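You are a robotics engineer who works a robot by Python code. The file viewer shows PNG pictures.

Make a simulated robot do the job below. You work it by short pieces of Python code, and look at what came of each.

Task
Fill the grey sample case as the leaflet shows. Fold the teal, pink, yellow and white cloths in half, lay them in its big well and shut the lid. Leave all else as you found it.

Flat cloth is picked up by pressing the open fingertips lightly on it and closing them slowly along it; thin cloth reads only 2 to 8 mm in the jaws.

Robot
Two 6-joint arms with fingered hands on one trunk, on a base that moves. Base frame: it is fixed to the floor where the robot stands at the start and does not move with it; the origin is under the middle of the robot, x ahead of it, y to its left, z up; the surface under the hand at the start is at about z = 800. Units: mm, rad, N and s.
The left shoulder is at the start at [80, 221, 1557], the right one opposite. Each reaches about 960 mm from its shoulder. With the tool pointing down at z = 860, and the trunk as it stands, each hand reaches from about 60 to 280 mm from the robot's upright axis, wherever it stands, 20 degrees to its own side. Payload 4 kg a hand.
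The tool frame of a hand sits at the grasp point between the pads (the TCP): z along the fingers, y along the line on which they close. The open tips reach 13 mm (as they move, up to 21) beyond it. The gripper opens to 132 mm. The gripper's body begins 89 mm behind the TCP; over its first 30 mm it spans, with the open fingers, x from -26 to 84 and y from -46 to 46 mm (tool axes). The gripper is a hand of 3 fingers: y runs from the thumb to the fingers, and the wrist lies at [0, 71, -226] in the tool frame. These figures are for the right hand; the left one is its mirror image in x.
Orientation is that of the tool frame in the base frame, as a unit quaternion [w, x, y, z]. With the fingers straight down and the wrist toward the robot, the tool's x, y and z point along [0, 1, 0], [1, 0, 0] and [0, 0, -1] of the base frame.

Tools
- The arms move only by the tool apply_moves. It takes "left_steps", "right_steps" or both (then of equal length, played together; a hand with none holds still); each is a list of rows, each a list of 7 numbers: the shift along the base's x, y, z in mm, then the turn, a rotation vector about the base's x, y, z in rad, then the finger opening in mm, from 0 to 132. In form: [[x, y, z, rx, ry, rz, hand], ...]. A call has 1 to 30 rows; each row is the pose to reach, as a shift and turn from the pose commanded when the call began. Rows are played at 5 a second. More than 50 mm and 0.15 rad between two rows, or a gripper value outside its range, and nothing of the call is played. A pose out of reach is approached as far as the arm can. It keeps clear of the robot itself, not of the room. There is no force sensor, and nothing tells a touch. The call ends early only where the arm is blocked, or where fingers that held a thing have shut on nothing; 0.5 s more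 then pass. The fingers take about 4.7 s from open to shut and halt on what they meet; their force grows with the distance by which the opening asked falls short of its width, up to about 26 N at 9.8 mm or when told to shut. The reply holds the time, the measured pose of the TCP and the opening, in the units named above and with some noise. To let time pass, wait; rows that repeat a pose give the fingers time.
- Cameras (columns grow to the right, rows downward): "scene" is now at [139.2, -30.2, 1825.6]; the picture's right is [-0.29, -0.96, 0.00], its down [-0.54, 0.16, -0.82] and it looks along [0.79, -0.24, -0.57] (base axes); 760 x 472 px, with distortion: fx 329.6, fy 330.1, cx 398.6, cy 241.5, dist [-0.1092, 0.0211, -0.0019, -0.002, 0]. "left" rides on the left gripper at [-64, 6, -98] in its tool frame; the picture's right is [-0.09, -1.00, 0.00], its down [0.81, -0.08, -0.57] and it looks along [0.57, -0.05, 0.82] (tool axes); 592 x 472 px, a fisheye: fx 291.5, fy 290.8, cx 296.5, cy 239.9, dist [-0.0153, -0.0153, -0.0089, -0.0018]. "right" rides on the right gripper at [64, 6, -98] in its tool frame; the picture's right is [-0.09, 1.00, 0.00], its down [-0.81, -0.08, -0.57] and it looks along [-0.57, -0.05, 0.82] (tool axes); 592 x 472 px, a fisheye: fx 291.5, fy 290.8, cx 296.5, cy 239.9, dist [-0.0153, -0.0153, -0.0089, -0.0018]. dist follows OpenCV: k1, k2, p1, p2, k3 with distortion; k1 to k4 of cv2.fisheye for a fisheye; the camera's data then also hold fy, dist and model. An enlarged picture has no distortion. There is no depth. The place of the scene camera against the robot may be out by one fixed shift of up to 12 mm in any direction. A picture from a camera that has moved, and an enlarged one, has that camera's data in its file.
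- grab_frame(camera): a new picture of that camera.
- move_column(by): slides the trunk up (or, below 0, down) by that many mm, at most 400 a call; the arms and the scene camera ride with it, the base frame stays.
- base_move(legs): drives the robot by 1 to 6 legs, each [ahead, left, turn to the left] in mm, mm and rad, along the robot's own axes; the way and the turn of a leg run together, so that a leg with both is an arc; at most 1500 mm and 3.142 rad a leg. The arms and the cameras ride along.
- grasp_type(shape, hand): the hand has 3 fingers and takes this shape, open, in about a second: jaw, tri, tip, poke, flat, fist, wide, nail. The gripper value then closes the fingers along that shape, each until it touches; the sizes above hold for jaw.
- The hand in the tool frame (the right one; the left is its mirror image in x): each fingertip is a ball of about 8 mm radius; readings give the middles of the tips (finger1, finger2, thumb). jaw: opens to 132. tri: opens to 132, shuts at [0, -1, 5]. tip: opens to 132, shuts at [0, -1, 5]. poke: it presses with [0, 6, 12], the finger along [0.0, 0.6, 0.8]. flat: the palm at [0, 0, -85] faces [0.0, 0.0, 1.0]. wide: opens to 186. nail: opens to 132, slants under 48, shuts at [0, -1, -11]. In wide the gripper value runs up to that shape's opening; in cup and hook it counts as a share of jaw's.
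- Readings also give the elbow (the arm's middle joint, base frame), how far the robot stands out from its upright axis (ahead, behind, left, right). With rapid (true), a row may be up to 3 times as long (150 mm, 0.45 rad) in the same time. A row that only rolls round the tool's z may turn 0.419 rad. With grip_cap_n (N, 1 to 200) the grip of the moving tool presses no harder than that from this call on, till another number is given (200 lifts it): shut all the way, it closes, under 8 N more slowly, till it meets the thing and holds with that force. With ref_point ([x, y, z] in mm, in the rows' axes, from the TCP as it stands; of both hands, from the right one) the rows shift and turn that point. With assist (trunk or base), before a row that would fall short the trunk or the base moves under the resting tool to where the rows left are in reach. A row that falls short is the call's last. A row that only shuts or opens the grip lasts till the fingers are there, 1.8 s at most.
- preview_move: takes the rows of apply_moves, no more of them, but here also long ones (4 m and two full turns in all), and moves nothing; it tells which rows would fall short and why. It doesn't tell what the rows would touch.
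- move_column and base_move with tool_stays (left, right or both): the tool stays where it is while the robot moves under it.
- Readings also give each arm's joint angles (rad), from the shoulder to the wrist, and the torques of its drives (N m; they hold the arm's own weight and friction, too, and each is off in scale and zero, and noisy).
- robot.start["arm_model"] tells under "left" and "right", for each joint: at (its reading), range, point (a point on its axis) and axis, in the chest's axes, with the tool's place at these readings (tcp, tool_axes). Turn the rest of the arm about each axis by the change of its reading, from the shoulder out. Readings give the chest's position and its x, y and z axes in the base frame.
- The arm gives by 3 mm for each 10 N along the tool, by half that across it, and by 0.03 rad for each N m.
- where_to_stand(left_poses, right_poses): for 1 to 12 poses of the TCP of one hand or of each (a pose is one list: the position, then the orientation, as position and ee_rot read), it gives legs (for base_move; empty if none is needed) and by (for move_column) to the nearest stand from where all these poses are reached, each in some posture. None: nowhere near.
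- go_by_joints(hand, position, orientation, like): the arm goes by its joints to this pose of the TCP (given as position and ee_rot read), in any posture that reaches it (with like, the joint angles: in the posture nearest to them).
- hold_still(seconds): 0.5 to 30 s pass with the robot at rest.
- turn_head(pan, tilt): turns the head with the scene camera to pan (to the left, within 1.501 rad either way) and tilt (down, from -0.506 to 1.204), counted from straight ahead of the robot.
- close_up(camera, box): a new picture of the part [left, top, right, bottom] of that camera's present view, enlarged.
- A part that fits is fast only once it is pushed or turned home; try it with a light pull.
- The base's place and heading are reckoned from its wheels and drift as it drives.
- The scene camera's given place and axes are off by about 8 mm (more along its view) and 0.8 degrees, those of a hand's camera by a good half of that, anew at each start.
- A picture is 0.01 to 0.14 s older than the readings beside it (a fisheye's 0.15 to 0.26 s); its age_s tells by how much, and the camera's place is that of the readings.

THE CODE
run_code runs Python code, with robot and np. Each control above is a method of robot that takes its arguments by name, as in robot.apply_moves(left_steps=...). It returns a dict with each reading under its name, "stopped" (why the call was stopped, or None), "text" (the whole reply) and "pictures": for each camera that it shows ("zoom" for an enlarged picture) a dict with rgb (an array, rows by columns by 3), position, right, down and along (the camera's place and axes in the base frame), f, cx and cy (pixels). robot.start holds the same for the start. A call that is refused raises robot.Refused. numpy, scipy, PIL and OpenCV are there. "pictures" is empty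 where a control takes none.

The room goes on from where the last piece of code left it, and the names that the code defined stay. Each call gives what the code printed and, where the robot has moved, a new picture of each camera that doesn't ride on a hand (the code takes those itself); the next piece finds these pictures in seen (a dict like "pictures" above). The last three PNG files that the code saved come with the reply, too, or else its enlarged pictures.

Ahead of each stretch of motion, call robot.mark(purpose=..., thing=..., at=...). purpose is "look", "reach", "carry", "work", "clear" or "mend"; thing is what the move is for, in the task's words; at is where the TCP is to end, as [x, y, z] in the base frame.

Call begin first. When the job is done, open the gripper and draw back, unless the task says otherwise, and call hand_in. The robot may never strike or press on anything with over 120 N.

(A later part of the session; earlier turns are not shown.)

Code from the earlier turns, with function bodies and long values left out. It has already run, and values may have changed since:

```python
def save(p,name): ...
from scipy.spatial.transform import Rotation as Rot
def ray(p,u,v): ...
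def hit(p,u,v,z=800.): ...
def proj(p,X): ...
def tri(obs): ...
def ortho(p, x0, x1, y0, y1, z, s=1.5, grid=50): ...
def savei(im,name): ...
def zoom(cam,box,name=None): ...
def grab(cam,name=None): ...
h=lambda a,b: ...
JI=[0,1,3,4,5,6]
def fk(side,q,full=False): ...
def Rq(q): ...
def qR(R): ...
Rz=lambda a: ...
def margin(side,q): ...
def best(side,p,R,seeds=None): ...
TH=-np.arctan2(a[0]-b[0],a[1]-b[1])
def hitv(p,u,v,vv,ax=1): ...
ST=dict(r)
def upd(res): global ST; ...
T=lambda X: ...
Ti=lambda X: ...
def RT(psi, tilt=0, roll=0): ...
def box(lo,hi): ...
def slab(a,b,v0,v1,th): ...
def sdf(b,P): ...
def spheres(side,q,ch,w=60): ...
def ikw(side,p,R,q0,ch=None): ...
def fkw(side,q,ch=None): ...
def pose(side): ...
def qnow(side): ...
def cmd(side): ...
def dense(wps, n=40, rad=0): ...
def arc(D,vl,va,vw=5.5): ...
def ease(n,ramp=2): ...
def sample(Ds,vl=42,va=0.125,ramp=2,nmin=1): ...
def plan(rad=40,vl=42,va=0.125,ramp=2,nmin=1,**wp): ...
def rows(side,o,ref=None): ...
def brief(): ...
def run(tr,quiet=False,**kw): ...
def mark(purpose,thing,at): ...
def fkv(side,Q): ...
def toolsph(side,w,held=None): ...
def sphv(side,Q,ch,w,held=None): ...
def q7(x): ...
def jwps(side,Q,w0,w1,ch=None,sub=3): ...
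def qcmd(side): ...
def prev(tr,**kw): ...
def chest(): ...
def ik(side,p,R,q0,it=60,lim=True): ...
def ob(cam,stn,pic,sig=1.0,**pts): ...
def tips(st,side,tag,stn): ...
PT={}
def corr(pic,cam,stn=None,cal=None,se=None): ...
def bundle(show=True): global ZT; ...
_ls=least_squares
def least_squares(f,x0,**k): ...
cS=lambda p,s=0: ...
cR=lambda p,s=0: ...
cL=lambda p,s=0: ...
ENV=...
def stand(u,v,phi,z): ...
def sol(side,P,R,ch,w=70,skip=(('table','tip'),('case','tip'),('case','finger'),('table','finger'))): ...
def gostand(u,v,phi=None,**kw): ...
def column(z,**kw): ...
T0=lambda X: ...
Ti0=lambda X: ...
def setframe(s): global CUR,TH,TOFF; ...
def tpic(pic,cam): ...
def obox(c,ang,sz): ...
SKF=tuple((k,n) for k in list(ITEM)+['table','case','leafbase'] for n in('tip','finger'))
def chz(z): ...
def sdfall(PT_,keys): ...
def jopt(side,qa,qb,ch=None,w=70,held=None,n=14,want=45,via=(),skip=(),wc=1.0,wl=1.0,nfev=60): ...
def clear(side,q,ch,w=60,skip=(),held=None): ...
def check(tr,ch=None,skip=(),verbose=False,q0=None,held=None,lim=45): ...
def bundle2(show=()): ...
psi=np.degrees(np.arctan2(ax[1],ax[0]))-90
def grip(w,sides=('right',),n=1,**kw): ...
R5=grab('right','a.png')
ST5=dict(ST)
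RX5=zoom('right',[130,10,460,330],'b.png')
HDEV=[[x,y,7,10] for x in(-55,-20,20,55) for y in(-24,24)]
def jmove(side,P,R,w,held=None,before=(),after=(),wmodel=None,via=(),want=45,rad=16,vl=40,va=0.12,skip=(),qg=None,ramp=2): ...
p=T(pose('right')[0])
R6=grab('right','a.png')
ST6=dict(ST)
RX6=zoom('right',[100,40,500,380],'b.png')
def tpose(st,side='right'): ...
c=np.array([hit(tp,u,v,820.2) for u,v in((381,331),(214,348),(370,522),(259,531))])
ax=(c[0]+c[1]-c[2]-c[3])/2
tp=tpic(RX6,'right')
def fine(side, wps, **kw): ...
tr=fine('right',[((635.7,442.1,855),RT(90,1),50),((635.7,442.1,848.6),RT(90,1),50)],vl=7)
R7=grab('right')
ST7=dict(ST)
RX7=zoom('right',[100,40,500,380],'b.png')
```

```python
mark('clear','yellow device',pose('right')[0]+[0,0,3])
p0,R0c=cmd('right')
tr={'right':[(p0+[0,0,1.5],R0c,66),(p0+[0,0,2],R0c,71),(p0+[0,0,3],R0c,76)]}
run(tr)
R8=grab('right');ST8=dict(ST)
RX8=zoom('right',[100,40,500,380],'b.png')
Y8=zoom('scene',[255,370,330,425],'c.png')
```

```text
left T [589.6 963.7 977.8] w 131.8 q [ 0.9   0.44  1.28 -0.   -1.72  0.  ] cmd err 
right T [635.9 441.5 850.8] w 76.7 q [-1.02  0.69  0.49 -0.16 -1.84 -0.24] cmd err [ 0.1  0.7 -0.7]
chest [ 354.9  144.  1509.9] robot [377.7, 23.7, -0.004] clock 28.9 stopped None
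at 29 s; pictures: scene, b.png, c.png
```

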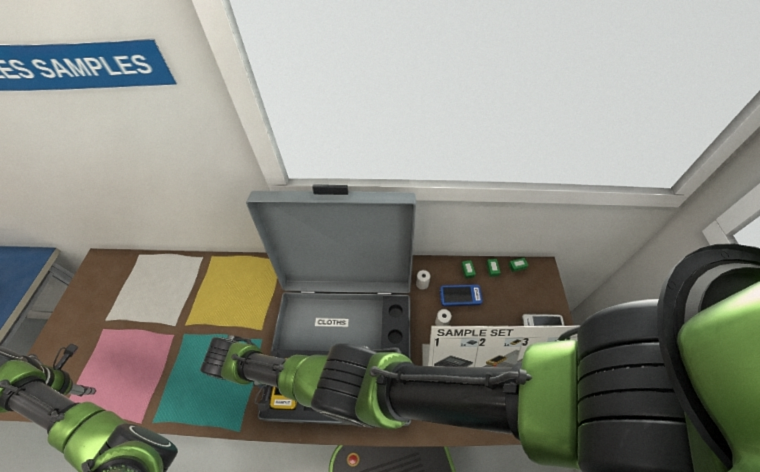

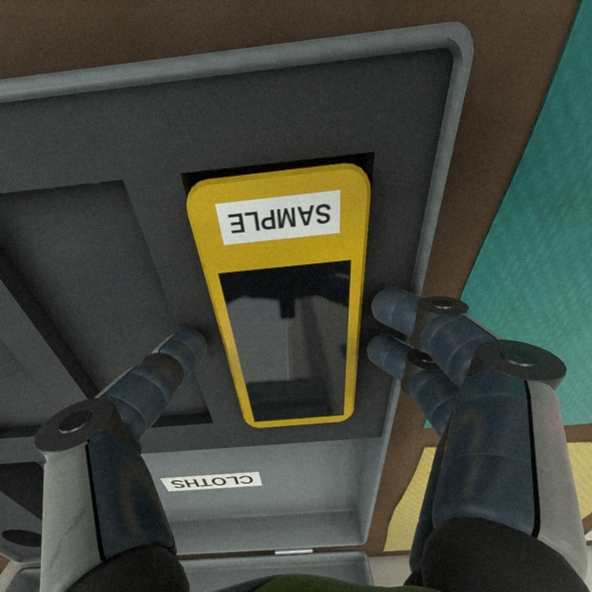

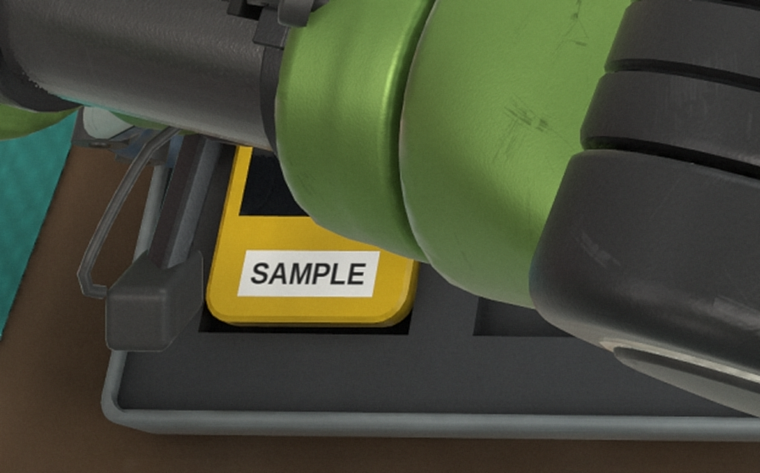

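```python
def pnp(tp,uv,obj,x0):
    def f(x): return (proj(tp,np.array(obj)@Rot.from_rotvec(x[3:]).as_matrix().T+x[:3])-np.array(uv)).ravel()
    r_=_ls(f,np.array(x0,float));print('pnp pos',r_.x[:3].round(1),'rot deg',np.degrees(r_.x[3:]).round(1),'res',np.abs(r_.fun).max().round(1));return r_.x
SCR=[[-32.1,26.42,0],[-32.1,-26.42,0],[55.9,26.42,0],[55.9,-26.42,0]]  # device axis +x = away from label
pnp(tpic(RX7,'right'),[(353,264),(215,278),(344,424),(252,430)],SCR,[636,442,850,0,0,0])
pnp(tpic(RX8,'right'),[(351,260),(219,273),(343,415),(253,420)],SCR,[636,442,850,0,0,0])
ENV['yelP']=obox([636,442.7,836],0,[127,64,17])
savei(ortho(tpic(R5,'right'),720,870,-380,-200,806,s=5,grid=10),'a.png')
ch=chz(1583)
for P,R in [((817.3,-293.7,819.3),RT(-1.3,1)),((817.3,-293.7,850),RT(-1.3,3)),((817.3,-293.7,860),RT(-1.3,0)),((830,-293.7,865),RT(-1.3,5))]:
    s=sol('right',P,R,ch,78);print(s[0][JI],s[1],s[2][:5])
```

```text
pnp pos [636.3 442.4 851.3] rot deg [ 0.2 -0.7 -0. ] res 0.5
pnp pos [635.6 442.8 846.1] rot deg [ 1.2  0.3 -0.1] res 0.7
[ 0.88  0.43  0.59 -0.34 -1.62 -0.47] 0.38351148614604114 [(-1, 'leafbase', 'tip'), (2, 'white', 'tip'), (29, 'strut', 'tip'), (47, 'leaf', 'fore'), (82, 'table', 'palm')]
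[ 0.89  0.3   0.9  -0.33 -1.76 -0.53] 0.24261387312318572 [(15, 'white', 'tip'), (27, 'leafbase', 'tip'), (35, 'strut', 'tip'), (44, 'leaf', 'fore'), (95, 'sill', 'wrist')]
[ 0.88  0.33  0.88 -0.35 -1.82 -0.53] 0.18489988906600763 [(27, 'white', 'tip'), (39, 'strut', 'tip'), (40, 'leafbase', 'tip'), (54, 'leaf', 'fore'), (82, 'sill', 'wrist')]
[ 0.88  0.29  0.98 -0.32 -1.79 -0.54] 0.21244081929330982 [(26, 'white', 'tip'), (42, 'leafbase', 'tip'), (47, 'strut', 'tip'), (51, 'leaf', 'fore'), (86, 'sill', 'wrist')]
at 29 s; pictures: a.png
```

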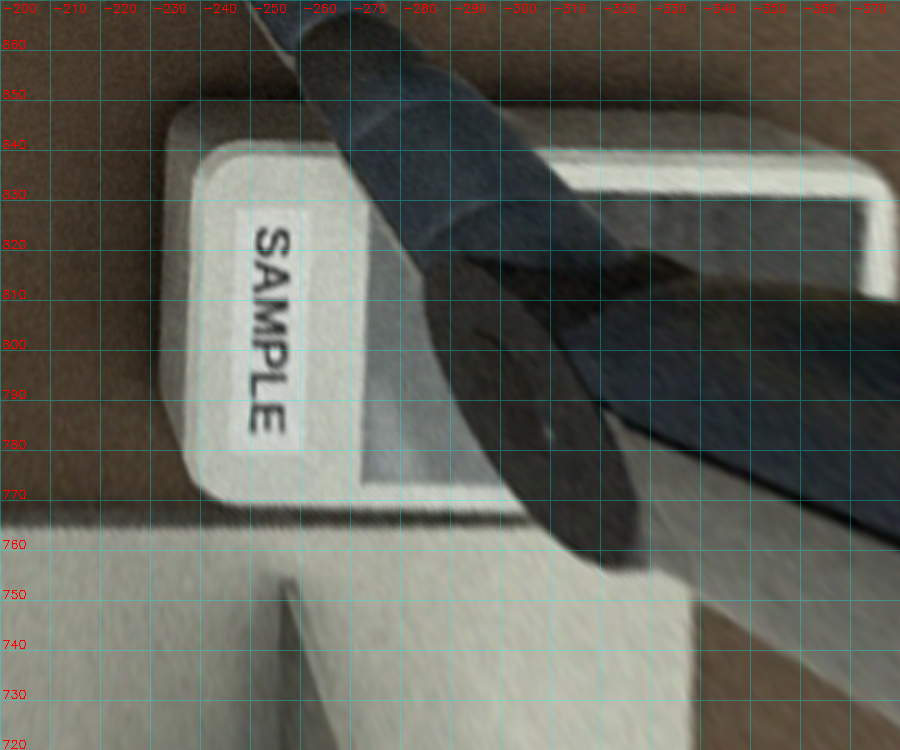

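```python
ENV['leafbase']=box([568,-340,803],[765,76,807]);ENV['strut']=slab([754,807],[660,965],-261,-254,6);ENV['strut2']=slab([754,807],[660,965],-17,-10,6)
ENV['white']=obox([817.3,-293.7,812],-1.3,[64,127,17])
mark('clear','yellow device',pose('right')[0]+[0,0,73])
column(1583);brief()
tr=jmove('right',(820,-293.7,856),RT(-1.3,2),80,vl=42,va=0.125)
print(np.array([T(o[0]) for o in tr['right']]).round(0))
```

```text
left T [ 589.5  964.1 1050.3] w 131.8 q [ 0.9   0.44  1.28 -0.   -1.71  0.  ] cmd err 
right T [636.1 441.5 923.4] w 76.0 q [-1.02  0.69  0.48 -0.16 -1.83 -0.24] cmd err 
chest [ 355.   144.5 1583.6] robot [377.7, 23.7, -0.004] clock 30.5 stopped None
goal [ 0.88  0.32  0.89 -0.34 -1.79 -0.53] 0.22
right 30 rows; ikerr 0.000 margin 0.14 maxdq 0.20 q [ 0.88  0.32  0.89 -0.34 -1.79 -0.53] {'case': (44, 'tip', 7), 'table': (38, 'tip', 29), 'lid': (35, 'tip', 17), 'leaf': (33, 'flange', 19), 'leafbase': (34, 'tip', 29), 'roll2': (39, 'tip', 19), 'strut': (37, 'tip', 28), 'white': (23, 'tip', 29)}
every row is in reach
right fingertips at the last pose, as now bent (base frame): [[738.0, -533.0, 854.0], [730.0, -556.0, 854.0], [645.0, -514.0, 851.0]]
[[ 640.  439.  922.]
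 [ 648.  433.  919.]
 [ 660.  424.  915.]
 [ 671.  415.  911.]
 [ 683.  404.  909.]
 [ 694.  392.  908.]
 [ 705.  379.  908.]
 [ 715.  364.  909.]
 [ 726.  347.  911.]
 [ 736.  329.  914.]
 [ 746.  308.  916.]
 [ 756.  286.  920.]
 [ 766.  261.  923.]
 [ 776.  233.  927.]
 [ 788.  202.  931.]
 [ 800.  166.  934.]
 [ 813.  128.  937.]
 [ 826.   90.  939.]
 [ 839.   51.  939.]
 [ 849.   12.  937.]
 [ 857.  -27.  932.]
 [ 862.  -67.  925.]
 [ 865. -106.  915.]
 [ 864. -145.  903.]
 [ 859. -182.  891.]
 [ 852. -214.  880.]
 [ 843. -242.  871.]
 [ 832. -268.  863.]
 [ 824. -285.  858.]
 [ 820. -294.  856.]]
at 30 s; pictures: scene
```

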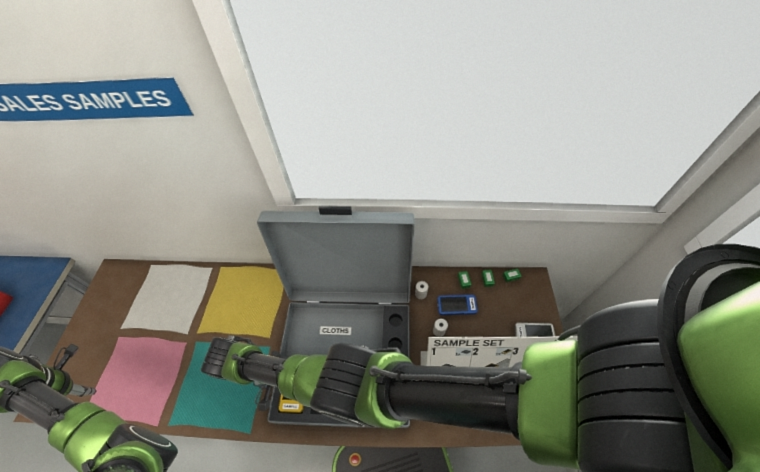

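```python
mark('reach','white device',tr['right'][-1][0])
run(tr)
R9=grab('right','a.png');ST9=dict(ST)
RX9=zoom('right',[120,40,470,380],'b.png')
```

```text
left T [ 589.7  963.1 1051.2] w 131.8 q [ 0.9   0.44  1.27  0.   -1.71  0.  ] cmd err 
right T [ 820.8 -294.5  856.5] w 77.4 q [ 0.88  0.31  0.91 -0.33 -1.79 -0.53] cmd err [ 0.8 -0.8  0.5]
chest [ 355.8  140.9 1583.7] robot [377.7, 23.7, -0.004] clock 37.9 stopped None
at 38 s; pictures: scene, a.png, b.png
```

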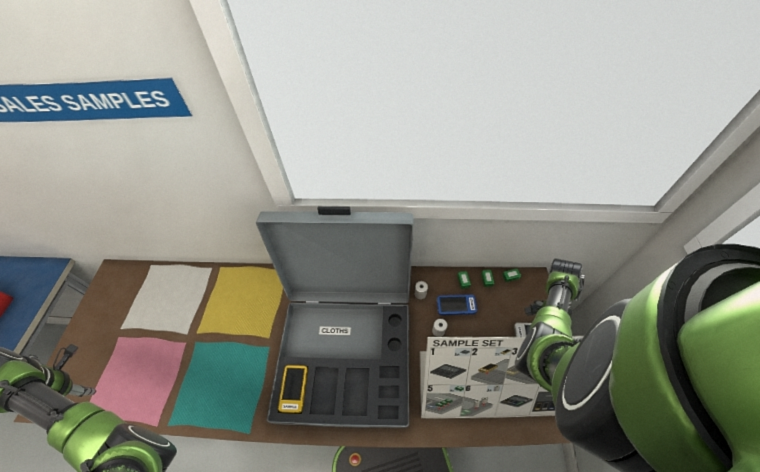

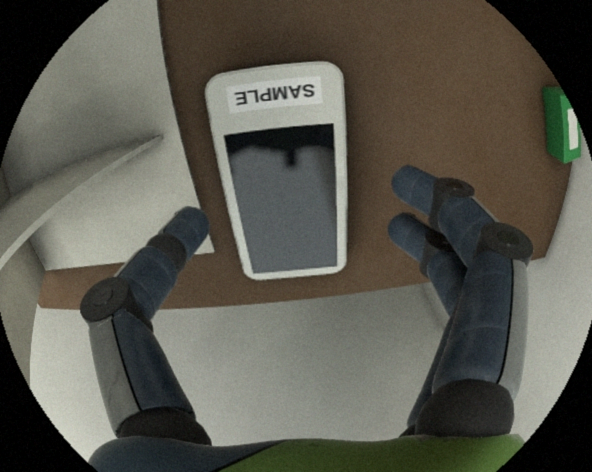

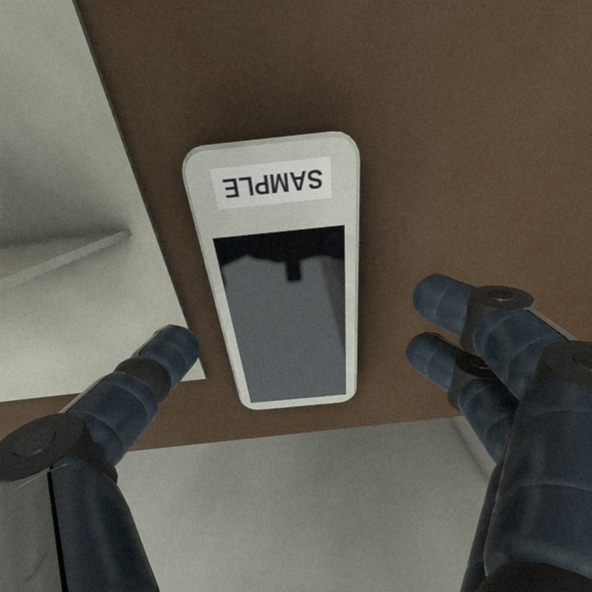

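```python
def devpose(tp,uv,z=820.2):
    # uv: screen corners: label-end right, label-end left, far right, far left (picture)
    c=np.array([hit(tp,u,v,z) for u,v in uv]);ax=(c[0]+c[1]-c[2]-c[3])/2;L=np.linalg.norm(ax);ax/=L
    cen=c.mean(0)+ax*11.9;a=np.degrees(np.arctan2(ax[1],ax[0]));print('len',round(L,1),'wid',np.linalg.norm((c[0]+c[2]-c[1]-c[3])/2).round(1),'cen',cen.round(1),'label dir',round(a,2));return cen,a
tp=tpic(RX9,'right');cen,a=devpose(tp,[(345,225),(213,239),(346,395),(251,402)]);psi=a-90
print(hit(tp,205,378,806),hit(tp,130,130,806))
tr=fine('right',[((cen[0],cen[1],836),RT(psi,1),77.5),((cen[0],cen[1],819.6),RT(psi,1),77.5)],vl=13)
check(tr)
mark('reach','white device',tr['right'][-1][0])
run(tr)
grip(50,grip_cap_n=20)
R10=grab('right');ST10=dict(ST)
RX10=zoom('right',[100,40,500,380],'b.png')
```

```text
len 88.4 wid 53.1 cen [ 815.4 -296.6  820.2] label dir 88.31
[ 761.22 -341.24  806.  ] [ 766.3  -224.74  806.  ]
track err [ 0.8 -0.8  0.5] [ 0.03 -0.13 -0.17]
right 4 rows; ikerr 0.000 margin 0.23 maxdq 0.10 q [ 0.88  0.41  0.62 -0.34 -1.63 -0.47] {'white': (4, 'tip', 2), 'leafbase': (0, 'tip', 3), 'table': (2, 'tip', 3), 'strut': (27, 'tip', 3), 'leaf': (44, 'fore', 2)}
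left T [ 589.6  963.1 1051.4] w 131.8 q [ 0.9   0.44  1.27  0.   -1.71  0.  ] cmd err 
right T [ 814.5 -296.3  819.9] w 77.0 q [ 0.88  0.41  0.62 -0.34 -1.63 -0.47] cmd err [-0.1 -0.5  0.8]
chest [ 355.9  140.8 1583.7] robot [377.7, 23.7, -0.004] clock 39.2 stopped None
right width 60.5 [[12.3, 39.0, 5.6], [-11.9, 39.2, 5.2], [-0.9, -38.0, 2.8]] [ 814.4 -296.1  819.6]
at 40 s; pictures: scene, b.png
```

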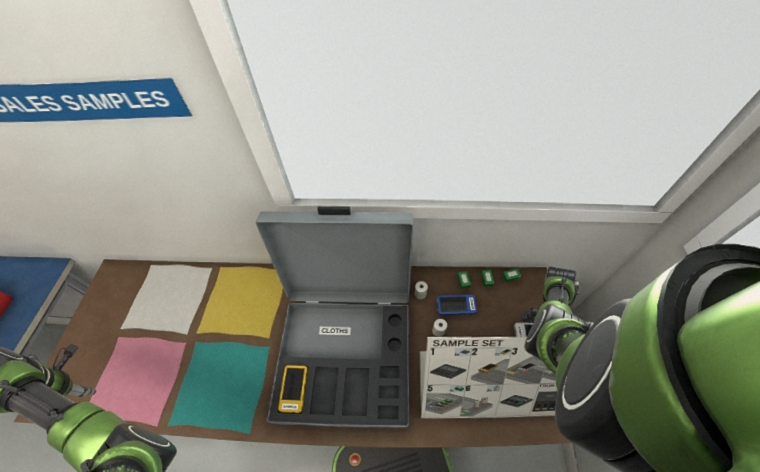

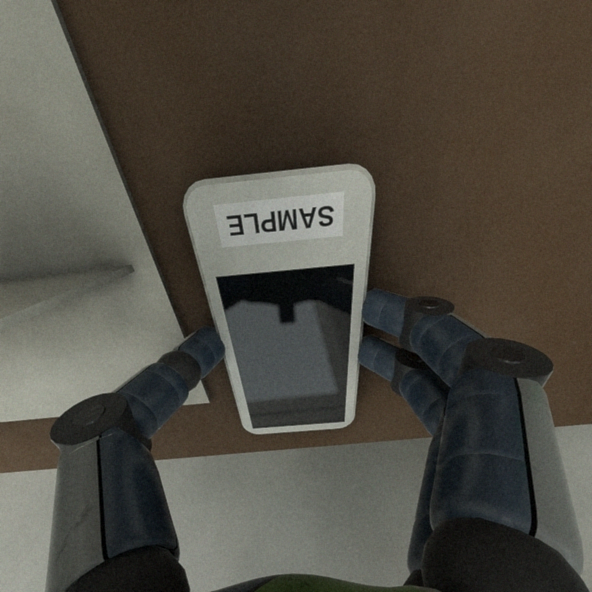

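```python
cen,a=devpose(tpic(RX10,'right'),[(354,264),(217,277),(345,422),(253,429)])
p,Rt=tpose(ST10);off=Rt.T@(cen-p);print('offset in tool',off,'tool x dir',np.degrees(np.arctan2(Rt[1,0],Rt[0,0])))
ENV.pop('white')
tr=jmove('right',(635.7,351.5,868),RT(90,1),50,held=HDEV,wmodel=64,before=[((p[0]+1,p[1],832),RT(psi,1),50),((p[0]+8,p[1]+4,856),RT(psi,3),50)],vl=41,va=0.125,ramp=3)
print(np.array([T(o[0]) for o in tr['right']]).round(0))
```

```text
len 88.7 wid 52.9 cen [ 815.4 -296.8  820.2] label dir 88.33
offset in tool [-0.69  1.11 -0.58] tool x dir 88.52715279932605
goal [-0.98  0.39  0.82 -0.19 -1.87 -0.28] 0.14
right 26 rows; ikerr 0.000 margin 0.13 maxdq 0.18 q [-0.98  0.39  0.82 -0.19 -1.87 -0.28] {'table': (8, 'held', 0), 'leafbase': (15, 'tip', 0), 'strut': (30, 'held', 0), 'leaf': (38, 'palm', 14), 'lid': (36, 'held', 14), 'case': (9, 'held', 25), 'yelP': (24, 'tip', 25)}
every row is in reach
right fingertips at the last pose, as now bent (base frame): [[712.0, 182.0, 865.0], [735.0, 175.0, 865.0], [700.0, 105.0, 865.0]]
[[ 815. -296.  829.]
 [ 820. -292.  848.]
 [ 832. -273.  865.]
 [ 845. -240.  882.]
 [ 856. -207.  901.]
 [ 864. -174.  921.]
 [ 870. -142.  941.]
 [ 874. -108.  962.]
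 [ 874.  -75.  983.]
 [ 873.  -40. 1001.]
 [ 869.   -5. 1018.]
 [ 862.   31. 1032.]
 [ 853.   68. 1041.]
 [ 842.  106. 1044.]
 [ 829.  142. 1041.]
 [ 814.  177. 1030.]
 [ 798.  209. 1013.]
 [ 780.  237.  992.]
 [ 762.  263.  970.]
 [ 742.  287.  946.]
 [ 720.  308.  923.]
 [ 697.  325.  902.]
 [ 674.  338.  885.]
 [ 655.  346.  876.]
 [ 642.  350.  870.]
 [ 636.  352.  868.]]
at 40 s; pictures: scene
```

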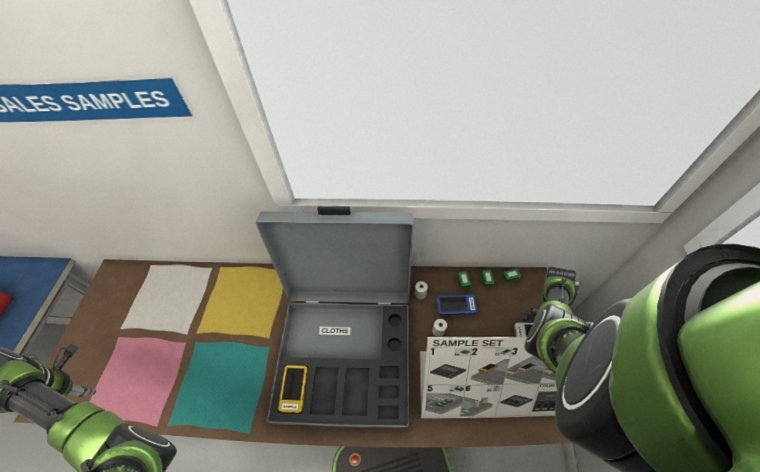

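```python
mark('carry','white device',tr['right'][-1][0])
run(tr)
R11=grab('right');ST11=dict(ST)
RX11=zoom('right',[100,40,500,380],'b.png')
savei(ortho(tpic(R11,'right'),540,740,220,490,835.3,s=4,grid=10),'a.png')
```

```text
left T [ 589.4  964.  1050.6] w 131.8 q [ 0.9   0.44  1.28 -0.   -1.71  0.  ] cmd err 
right T [635.9 351.8 868.9] w 60.5 q [-0.98  0.38  0.84 -0.19 -1.87 -0.28] cmd err [0.2 0.3 0.9]
chest [ 354.9  144.  1583.7] robot [377.7, 23.7, -0.004] clock 46.0 stopped None
at 46 s; pictures: scene, b.png, a.png
```

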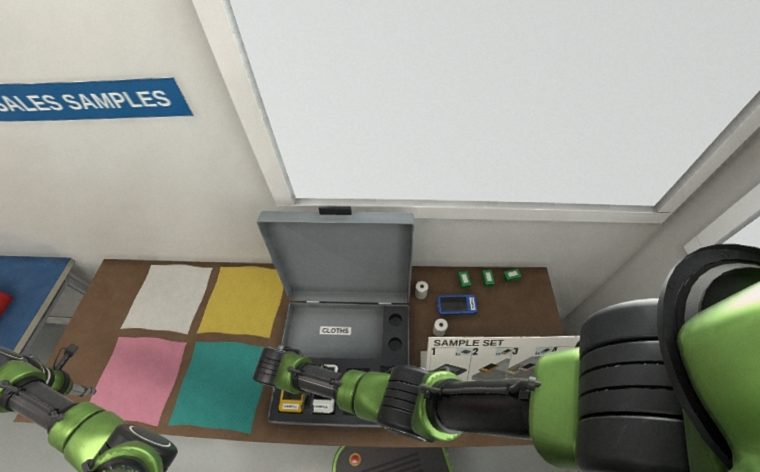

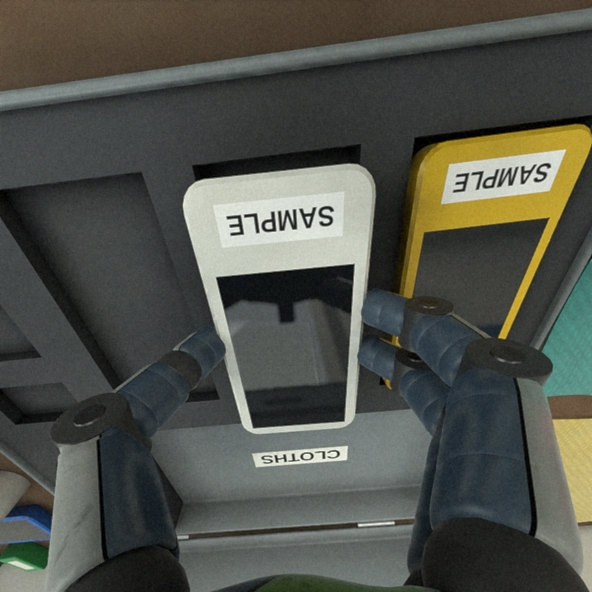

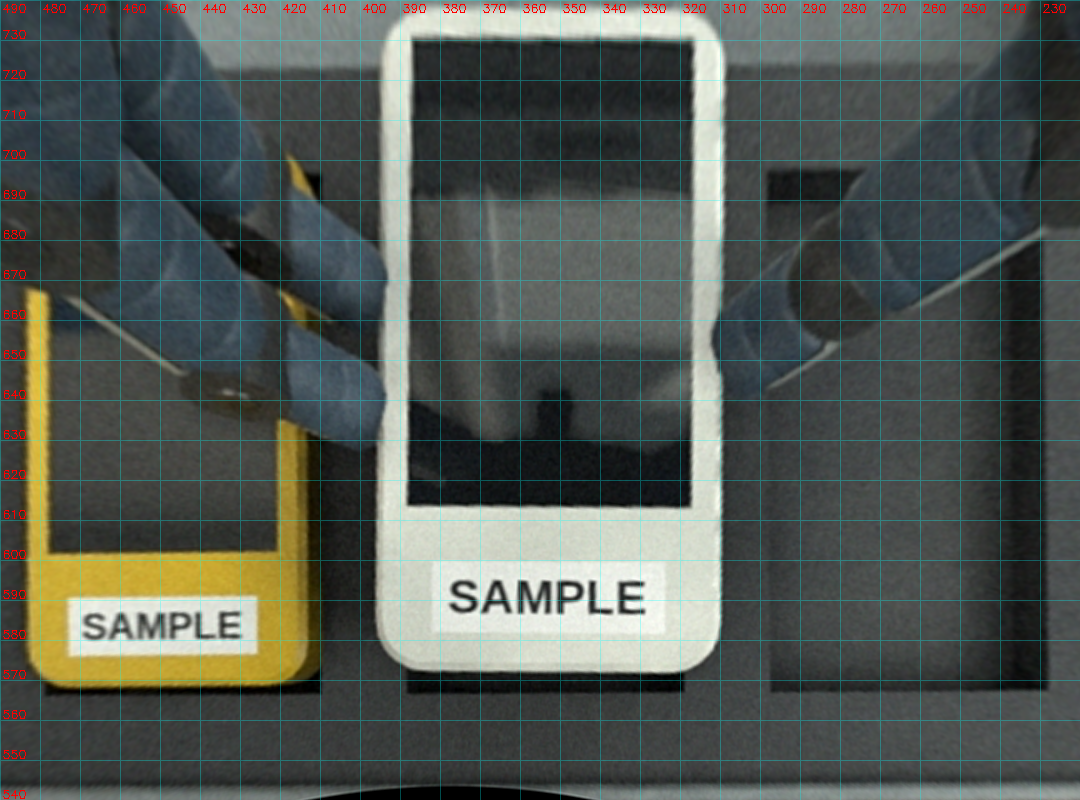

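```python
RX11b=zoom('right',[100,40,500,380]);print(np.abs(RX11b['rgb'].astype(int)-RX11['rgb']).mean(),RX11b['position']-RX11['position'])
tp=tpic(RX11,'right')
x=pnp(tp,[(354,264),(217,277),(345,421),(253,428)],SCR,[636,352,869,0,0,0])
pk={n:hit(tp,u,v,835.3) for n,(u,v) in dict(d2FL=(361,144),d2FR=(193,165),d3FL=(142,172),d3BL=(221,399),d1FR=(415,138),d1BR=(382,380)).items()}
for n,v in pk.items(): print(n,v.round(1),T0(PT[n]).round(1))
def rigid(A,B):
    A=np.array(A)[:,:2];B=np.array(B)[:,:2];a=A-A.mean(0);b=B-B.mean(0)
    th=np.arctan2((a[:,0]*b[:,1]-a[:,1]*b[:,0]).sum(),(a*b).sum());R=Rz(th)[:2,:2];t=B.mean(0)-R@A.mean(0)
    return th,R,t,np.abs(A@R.T+t-B).max()
ns=[n for n in pk if n!='d1BR']
th,R,t,e=rigid([T0(PT[n]) for n in ns],[pk[n] for n in ns]);pc=R@np.array([634.3,352.8])+t;print(np.degrees(th),e,pc)
Ys=zoom('scene',[255,285,455,430],'a.png')
```

```text
7.91016481008035 [0. 0. 0.]
pnp pos [636.  353.4 869. ] rot deg [-0.1 -0.1 -0.4] res 0.4
d2FL [566.7 388.6 835.3] [568.7 386.2 835.5]
d2FR [567.  319.6 835.3] [569.5 319.  835.2]
d3FL [567.3 297.8 835.3] [568.8 296.6 835.5]
d3BL [698.  299.7 835.3] [699.3 297.4 835.4]
d1FR [566.9 410.1 835.3] [569.5 408.8 835.4]
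d1BR [693.  411.6 835.3] [698.8 409.1 835.5]
0.42584347167806696 1.0711258303571753 [632.24 354.64]
at 46 s; pictures: a.png
```

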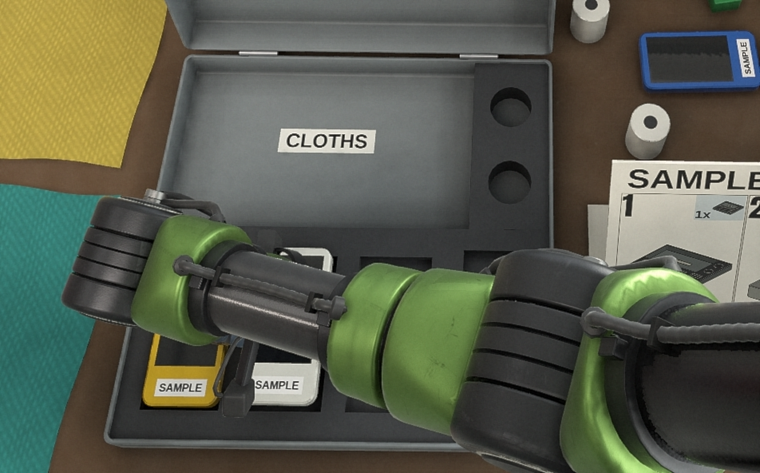

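```python
p,Rt=tpose(ST11);psi_now=np.degrees(np.arctan2(Rt[1,1],Rt[0,1]));print(psi_now)
g=p+[-3.7,1.0,0]
tr=fine('right',[((g[0],g[1],856),RT(psi_now+0.7,1),50),((g[0],g[1],849.0),RT(psi_now+0.7,1),50)],vl=7)
mark('carry','white device',tr['right'][-1][0])
run(tr)
R12=grab('right');ST12=dict(ST)
RX12=zoom('right',[100,40,500,380],'b.png')
savei(ortho(tpic(R12,'right'),540,740,250,460,835.3,s=4,grid=10),'a.png')
```

```text
89.80205894705927
track err [0.2 0.3 0.9] [-0.04 -0.2  -0.2 ]
left T [ 589.4  963.8 1050.6] w 131.8 q [ 0.9   0.44  1.27  0.   -1.71  0.  ] cmd err 
right T [632.3 353.1 850. ] w 60.5 q [-0.98  0.43  0.69 -0.19 -1.78 -0.27] cmd err [0.3 0.6 1.9]
chest [ 355.   143.5 1583.8] robot [377.8, 23.7, -0.004] clock 47.4 stopped None
at 47 s; pictures: scene, b.png, a.png
```

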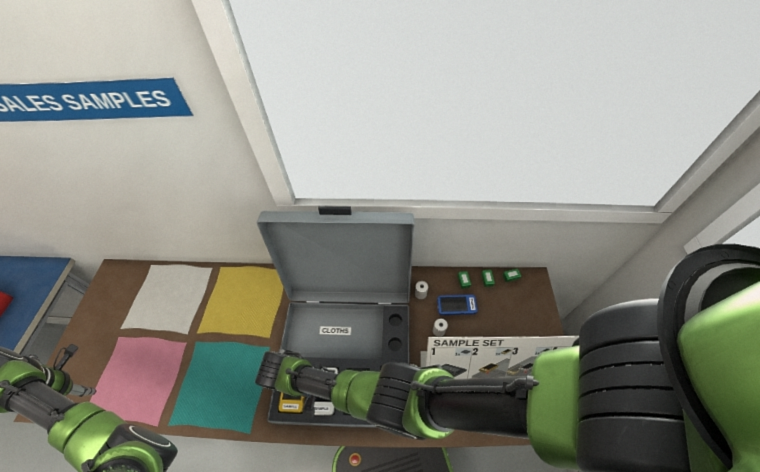

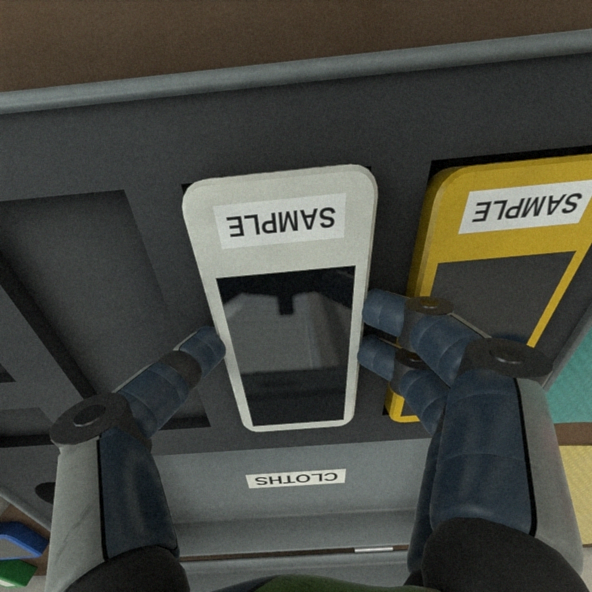

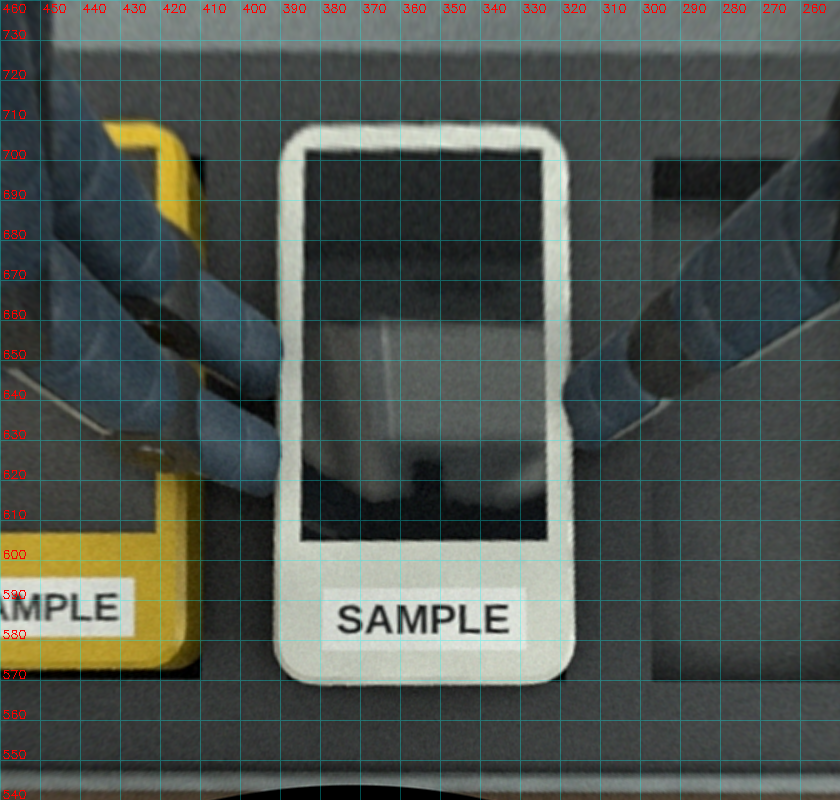

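```python
def settle(t=0.5): upd(robot.hold_still(seconds=t))
settle();brief()
R12=grab('right');ST12=dict(ST)
RX12=zoom('right',[100,40,500,380],'b.png')
savei(ortho(tpic(R12,'right'),540,740,250,460,835.3,s=4,grid=10),'a.png')
```

```text
left T [ 589.4  964.  1050.6] w 131.8 q [ 0.9   0.44  1.27  0.   -1.71  0.  ] cmd err 
right T [632.4 353.  850. ] w 60.5 q [-0.98  0.43  0.69 -0.19 -1.78 -0.27] cmd err [0.4 0.5 1.9]
chest [ 355.1  143.7 1583.7] robot [377.8, 23.7, -0.004] clock 47.9 stopped None
at 48 s; pictures: scene, b.png, a.png
```

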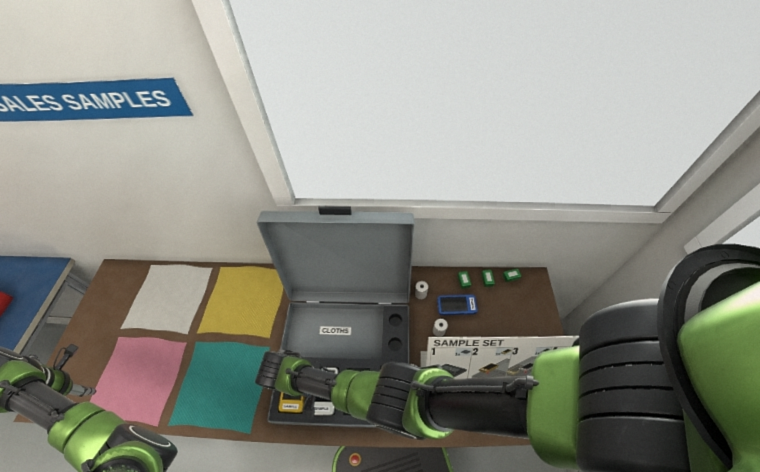

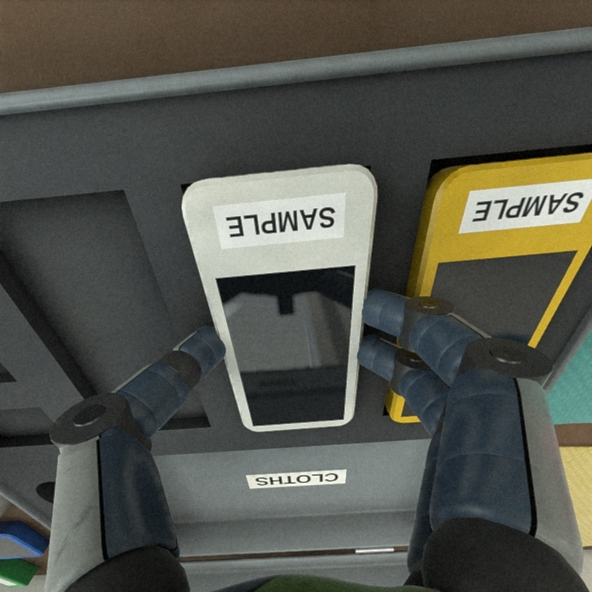

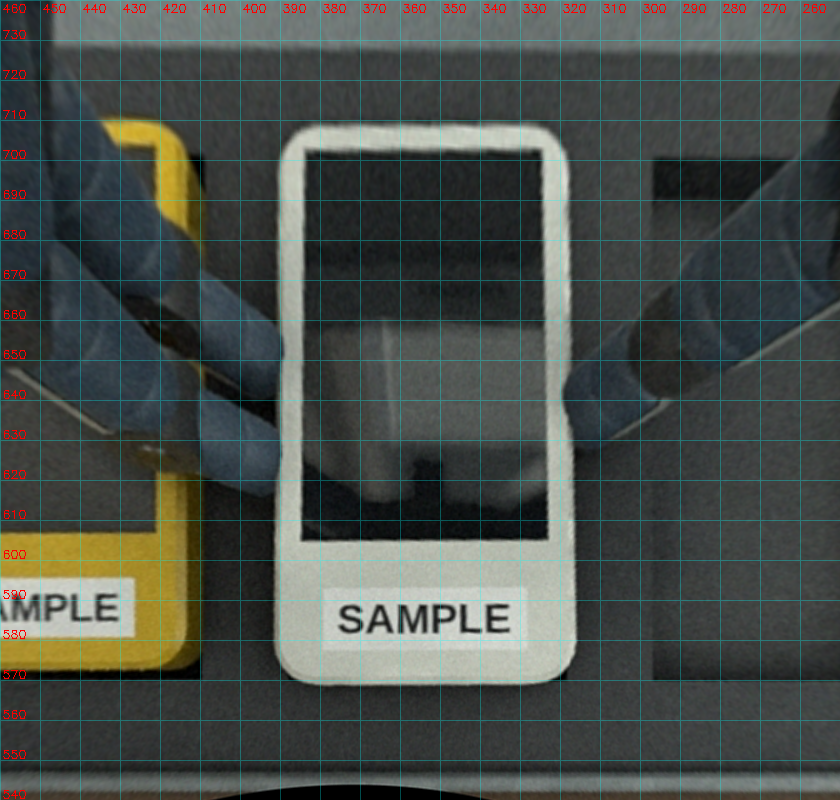

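```python
tp=tpic(RX12,'right')
x=pnp(tp,[(356,265),(217,279),(344,420),(254,426)],SCR,[636,352,850,0,0,0])
d=np.array([635.5-x[0],352.9-x[1],0]);print(d)
p0,Rc=cmd('right');D=Rz(TH)@d;Rn=Rz(-x[5])@Rc
tr={'right':[(p0+D*0.4+[0,0,2.5],Rn,50),(p0+D+[0,0,2.5],Rn,50),(p0+D+[0,0,0.6],Rn,50)]}
mark('mend','white device',tr['right'][-1][0])
run(tr);settle()
R13=grab('right');ST13=dict(ST)
RX13=zoom('right',[100,40,500,380],'b.png')
savei(ortho(tpic(R13,'right'),540,740,250,460,835.3,s=4,grid=10),'a.png')
```

```text
pnp pos [632.5 354.8 850.6] rot deg [0.  2.1 0.3] res 0.5
[ 2.95 -1.88  0.  ]
left T [ 589.1  963.8 1050.8] w 131.8 q [ 0.9   0.44  1.28  0.   -1.71  0.  ] cmd err 
right T [634.8 351.  850. ] w 60.5 q [-0.98  0.43  0.7  -0.19 -1.78 -0.28] cmd err [-0.1  0.3  1.3]
chest [ 354.7  143.6 1583.7] robot [377.7, 23.7, -0.004] clock 48.8 stopped None
at 49 s; pictures: scene, b.png, a.png
```

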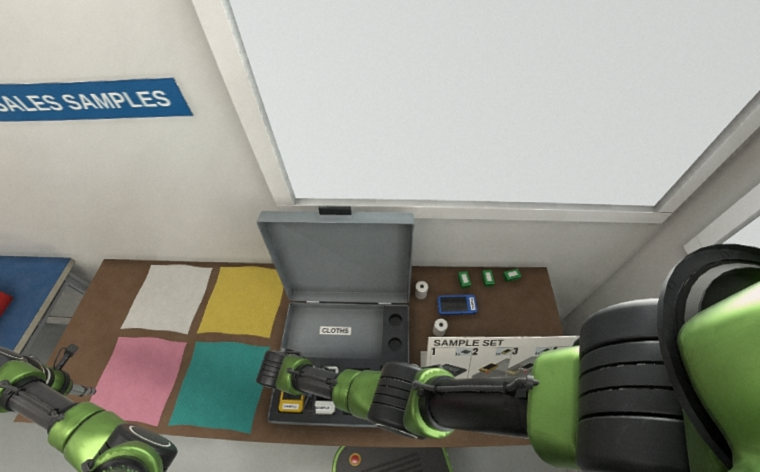

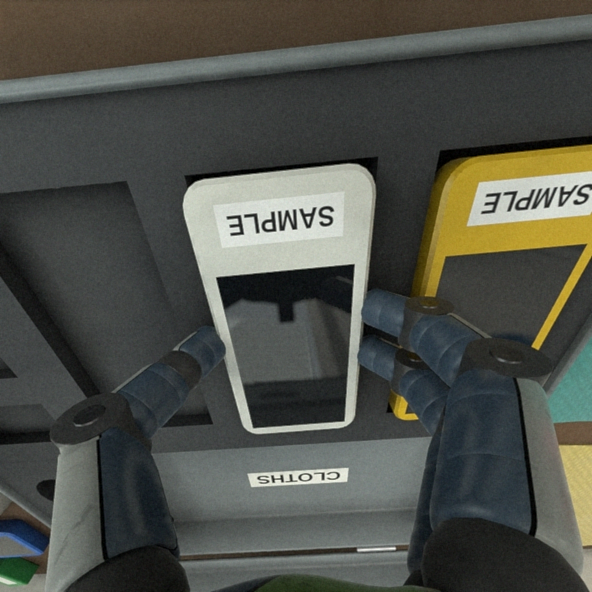

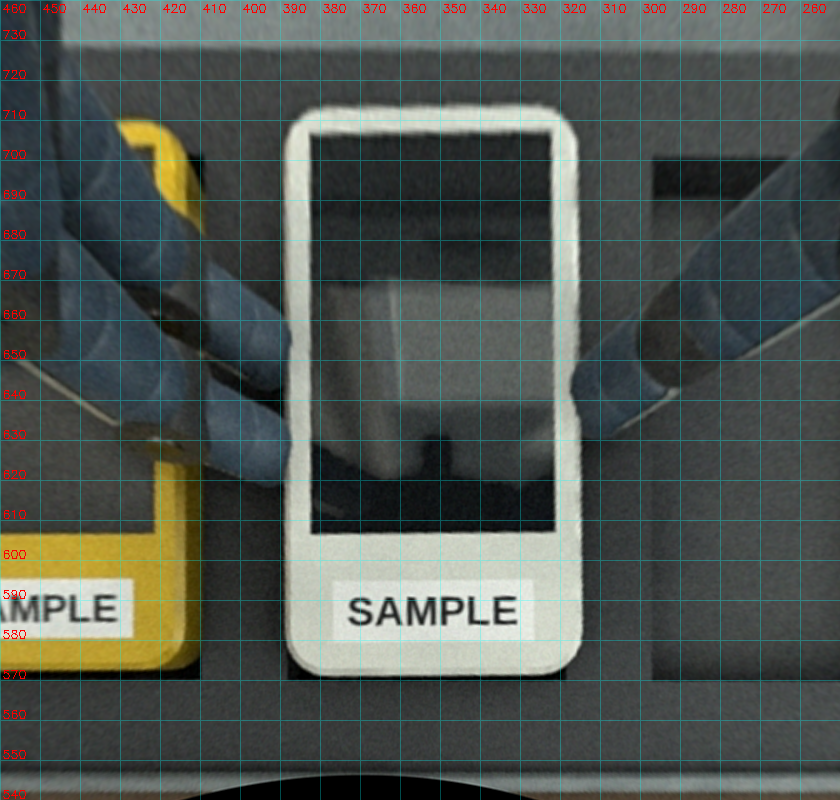

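```python
def release(w0,w1,thing,lift=22,side='right',Rn=None):
    p0,Rc=cmd(side)
    o=[(p0+[0,0,1],Rc,w0+6),(p0+[0,0,1.5],Rc,w0+11),(p0+[0,0,2],Rc,w0+12)]
    if lift: o+=[(p0+[0,0,lift*0.35],Rc,w1),(p0+[0,0,lift*0.75],Rc if Rn is None else Rn,w1),(p0+[0,0,lift],Rc if Rn is None else Rn,w1)]
    mark('clear',thing,o[-1][0]);run({side:o})
release(60.5,75,'white device',lift=24)
RX14=zoom('right',[100,40,500,380],'b.png')
ENV['whiteP']=obox([635,352.8,837],0,[127,64,17])
for z in (1583,1565,1550):
    print(z)
    for n,P,R,w in [('blue',(914.3,-49.5,820),RT(1.7,1),80),('blueH',(912,-49.5,858),RT(1.7,11),80),('blueP',(635,262.3,850),RT(-90,1),70),
       ('g1',(1008,-82.3,826),RT(99.5,0,-15),48),('g1-',(1008,-82.3,826),RT(-80.5,0,15),48),('g2',(1015.3,-167.4,826),RT(94.2,0,-15),48),('g3',(1027.8,-256.2,826),RT(194,0,0),44),('g3long',(1027.8,-256.2,826),RT(104,0,-20),68),
       ('p1',(579.3,169.2,855),RT(180,0,-15),45),('p1',(579.3,169.2,855),RT(0,0,-15),45),('p3',(689.5,169,855),RT(0,0,-15),45),('p3',(689.5,169,855),RT(180,0,-15),45),('p3',(689.5,169,855),RT(0,0,15),45),('p3',(689.5,169,855),RT(180,0,15),45)]:
        s=sol('right',P,R,chz(z),w,SKF+(('yelP','tip'),('whiteP','tip')))
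        print('  ',n,None if s is None else (s[0][JI],round(float(s[1]),2),s[2][:3]))
```

```text
left T [ 589.4  964.  1050.7] w 131.8 q [ 0.9   0.44  1.28  0.   -1.71  0.  ] cmd err 
right T [634.5 350.  873.1] w 75.2 q [-0.98  0.37  0.88 -0.19 -1.89 -0.29] cmd err [-0.5 -0.6  0.4]
chest [ 354.9  143.7 1583.7] robot [377.7, 23.7, -0.004] clock 52.3 stopped None
1583
   blue None
   blueH (array([ 0.31,  0.24,  1.05, -0.02, -1.79, -0.04]), 0.22, [(31, 'sill', 'wrist'), (59, 'leaf', 'fore'), (65, 'lid', 'cam')])
   blueP (array([-0.74, -0.21,  1.5 ,  0.49, -0.74,  2.35]), 0.65, [(30, 'whiteP', 'finger'), (74, 'case', 'palm'), (76, 'leaf', 'wrist')])
   g1 (array([ 0.25,  0.34,  0.73, -0.87, -0.94, -1.1 ]), 0.7, [(42, 'wall', 'palm'), (56, 'sill', 'wrist'), (57, 'leaf', 'fore')])
   g1- None
   g2 (array([ 0.43,  0.42,  0.6 , -0.9 , -0.85, -1.11]), 0.57, [(34, 'wall', 'tip'), (47, 'sill', 'wrist'), (61, 'g2', 'palm')])
   g3 None
   g3long None
   p1 (array([-1.19, -0.51,  1.7 , -0.81, -1.04, -1.18]), 0.65, [(32, 'leaf', 'cam'), (75, 'case', 'cam'), (97, 'strut2', 'cam')])
   p1 (array([-0.75, -0.12,  1.4 ,  0.5 , -1.84,  1.15]), 0.17, [(70, 'case', 'cam'), (72, 'leaf', 'tip'), (83, 'whiteP', 'cam')])
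   p3 (array([-0.5 ,  0.07,  1.2 ,  0.35, -1.92,  0.91]), 0.08, [(48, 'leaf', 'fore'), (70, 'case', 'cam'), (83, 'whiteP', 'cam')])
   p3 (array([-0.6 , -0.41,  1.64, -0.64, -0.7 , -1.76]), 0.75, [(3, 'leaf', 'cam'), (60, 'strut2', 'cam'), (75, 'case', 'cam')])
   p3 (array([-0.23, -0.13,  1.42,  0.54, -1.8 ,  0.42]), 0.21, [(-15, 'leaf', 'fore'), (76, 'case', 'palm'), (99, 'strut2', 'flange')])
   p3 (array([-0.85, -0.15,  1.44, -0.77, -1.28, -1.86]), 0.73, [(29, 'leaf', 'cam'), (76, 'case', 'palm'), (114, 'table', 'palm')])
1565
   blue (array([ 0.31,  0.48,  0.58, -0.02, -1.74, -0.03]), 0.27, [(22, 'wall', 'wrist'), (26, 'sill', 'wrist'), (50, 'roll1', 'cam')])
   blueH (array([ 0.31,  0.21,  1.13, -0.02, -1.85, -0.04]), 0.15, [(31, 'sill', 'wrist'), (46, 'leaf', 'fore'), (65, 'lid', 'cam')])
   blueP (array([-0.74, -0.23,  1.58,  0.46, -0.79,  2.39]), 0.62, [(30, 'whiteP', 'finger'), (74, 'case', 'palm'), (76, 'leaf', 'wrist')])
   g1 (array([ 0.25,  0.29,  0.86, -0.82, -0.99, -1.18]), 0.83, [(40, 'leaf', 'fore'), (42, 'wall', 'palm'), (56, 'sill', 'wrist')])
   g1- (array([ 0.55,  0.46,  0.59,  0.78, -1.27,  0.74]), 0.56, [(-5, 'wall', 'cam'), (40, 'sill', 'wrist'), (61, 'g1', 'palm')])
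   g2 (array([ 0.43,  0.36,  0.76, -0.84, -0.92, -1.21]), 0.73, [(34, 'wall', 'tip'), (47, 'sill', 'wrist'), (53, 'leaf', 'fore')])
   g3 None
   g3long (array([ 0.66,  0.42,  0.64, -0.83, -0.54, -1.43]), 0.61, [(20, 'wall', 'tip'), (57, 'leaf', 'fore'), (60, 'g3', 'palm')])
   p1 (array([-1.19, -0.53,  1.77, -0.79, -1.08, -1.22]), 0.63, [(32, 'leaf', 'cam'), (75, 'case', 'cam'), (97, 'strut2', 'cam')])
   p1 (array([-0.75, -0.13,  1.48,  0.51, -1.88,  1.18]), 0.12, [(70, 'case', 'cam'), (72, 'leaf', 'tip'), (83, 'whiteP', 'cam')])
   p3 (array([-0.5 ,  0.05,  1.28,  0.36, -1.98,  0.93]), 0.03, [(43, 'leaf', 'fore'), (70, 'case', 'cam'), (83, 'whiteP', 'cam')])
   p3 (array([-0.6 , -0.43,  1.71, -0.6 , -0.74, -1.8 ]), 0.73, [(3, 'leaf', 'cam'), (60, 'strut2', 'cam'), (75, 'case', 'cam')])
   p3 (array([-0.23, -0.15,  1.49,  0.54, -1.85,  0.45]), 0.16, [(-18, 'leaf', 'fore'), (76, 'case', 'palm'), (99, 'strut2', 'flange')])
   p3 (array([-0.85, -0.17,  1.51, -0.76, -1.32, -1.9 ]), 0.69, [(29, 'leaf', 'cam'), (76, 'case', 'palm'), (114, 'table', 'palm')])
1550
   blue (array([ 0.31,  0.42,  0.72, -0.02, -1.82, -0.03]), 0.18, [(22, 'wall', 'wrist'), (26, 'sill', 'wrist'), (50, 'roll1', 'cam')])
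   blueH (array([ 0.31,  0.2 ,  1.2 , -0.02, -1.9 , -0.04]), 0.1, [(31, 'sill', 'wrist'), (35, 'leaf', 'fore'), (65, 'lid', 'cam')])
   blueP (array([-0.74, -0.24,  1.63,  0.44, -0.83,  2.41]), 0.59, [(30, 'whiteP', 'finger'), (74, 'case', 'palm'), (76, 'leaf', 'wrist')])
   g1 (array([ 0.25,  0.26,  0.96, -0.8 , -1.04, -1.23]), 0.92, [(26, 'leaf', 'fore'), (42, 'wall', 'palm'), (56, 'sill', 'wrist')])
   g1- (array([ 0.55,  0.41,  0.73,  0.76, -1.33,  0.8 ]), 0.68, [(-5, 'wall', 'cam'), (40, 'sill', 'wrist'), (57, 'leaf', 'fore')])
   g2 (array([ 0.43,  0.32,  0.87, -0.8 , -0.96, -1.27]), 0.83, [(34, 'wall', 'tip'), (38, 'leaf', 'fore'), (47, 'sill', 'wrist')])
   g3 (array([ 0.76,  0.6 ,  0.42,  0.81, -0.61,  1.86]), 0.38, [(-16, 'wall', 'finger'), (36, 'sill', 'wrist'), (65, 'g3', 'palm')])
   g3long (array([ 0.66,  0.37,  0.77, -0.74, -0.6 , -1.53]), 0.73, [(20, 'wall', 'tip'), (41, 'leaf', 'fore'), (60, 'g3', 'palm')])
   p1 (array([-1.19, -0.54,  1.82, -0.77, -1.1 , -1.25]), 0.61, [(32, 'leaf', 'cam'), (75, 'case', 'cam'), (97, 'strut2', 'cam')])
   p1 (array([-0.75, -0.15,  1.54,  0.52, -1.92,  1.2 ]), 0.08, [(70, 'case', 'cam'), (72, 'leaf', 'tip'), (83, 'whiteP', 'cam')])
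   p3 None
   p3 (array([-0.6 , -0.44,  1.76, -0.58, -0.77, -1.83]), 0.71, [(3, 'leaf', 'cam'), (60, 'strut2', 'cam'), (75, 'case', 'cam')])
   p3 (array([-0.23, -0.16,  1.55,  0.55, -1.89,  0.47]), 0.12, [(-20, 'leaf', 'fore'), (76, 'case', 'palm'), (99, 'strut2', 'flange')])
   p3 (array([-0.84, -0.19,  1.57, -0.75, -1.35, -1.93]), 0.66, [(29, 'leaf', 'cam'), (76, 'case', 'palm'), (114, 'table', 'palm')])
at 52 s; pictures: scene, b.png
```

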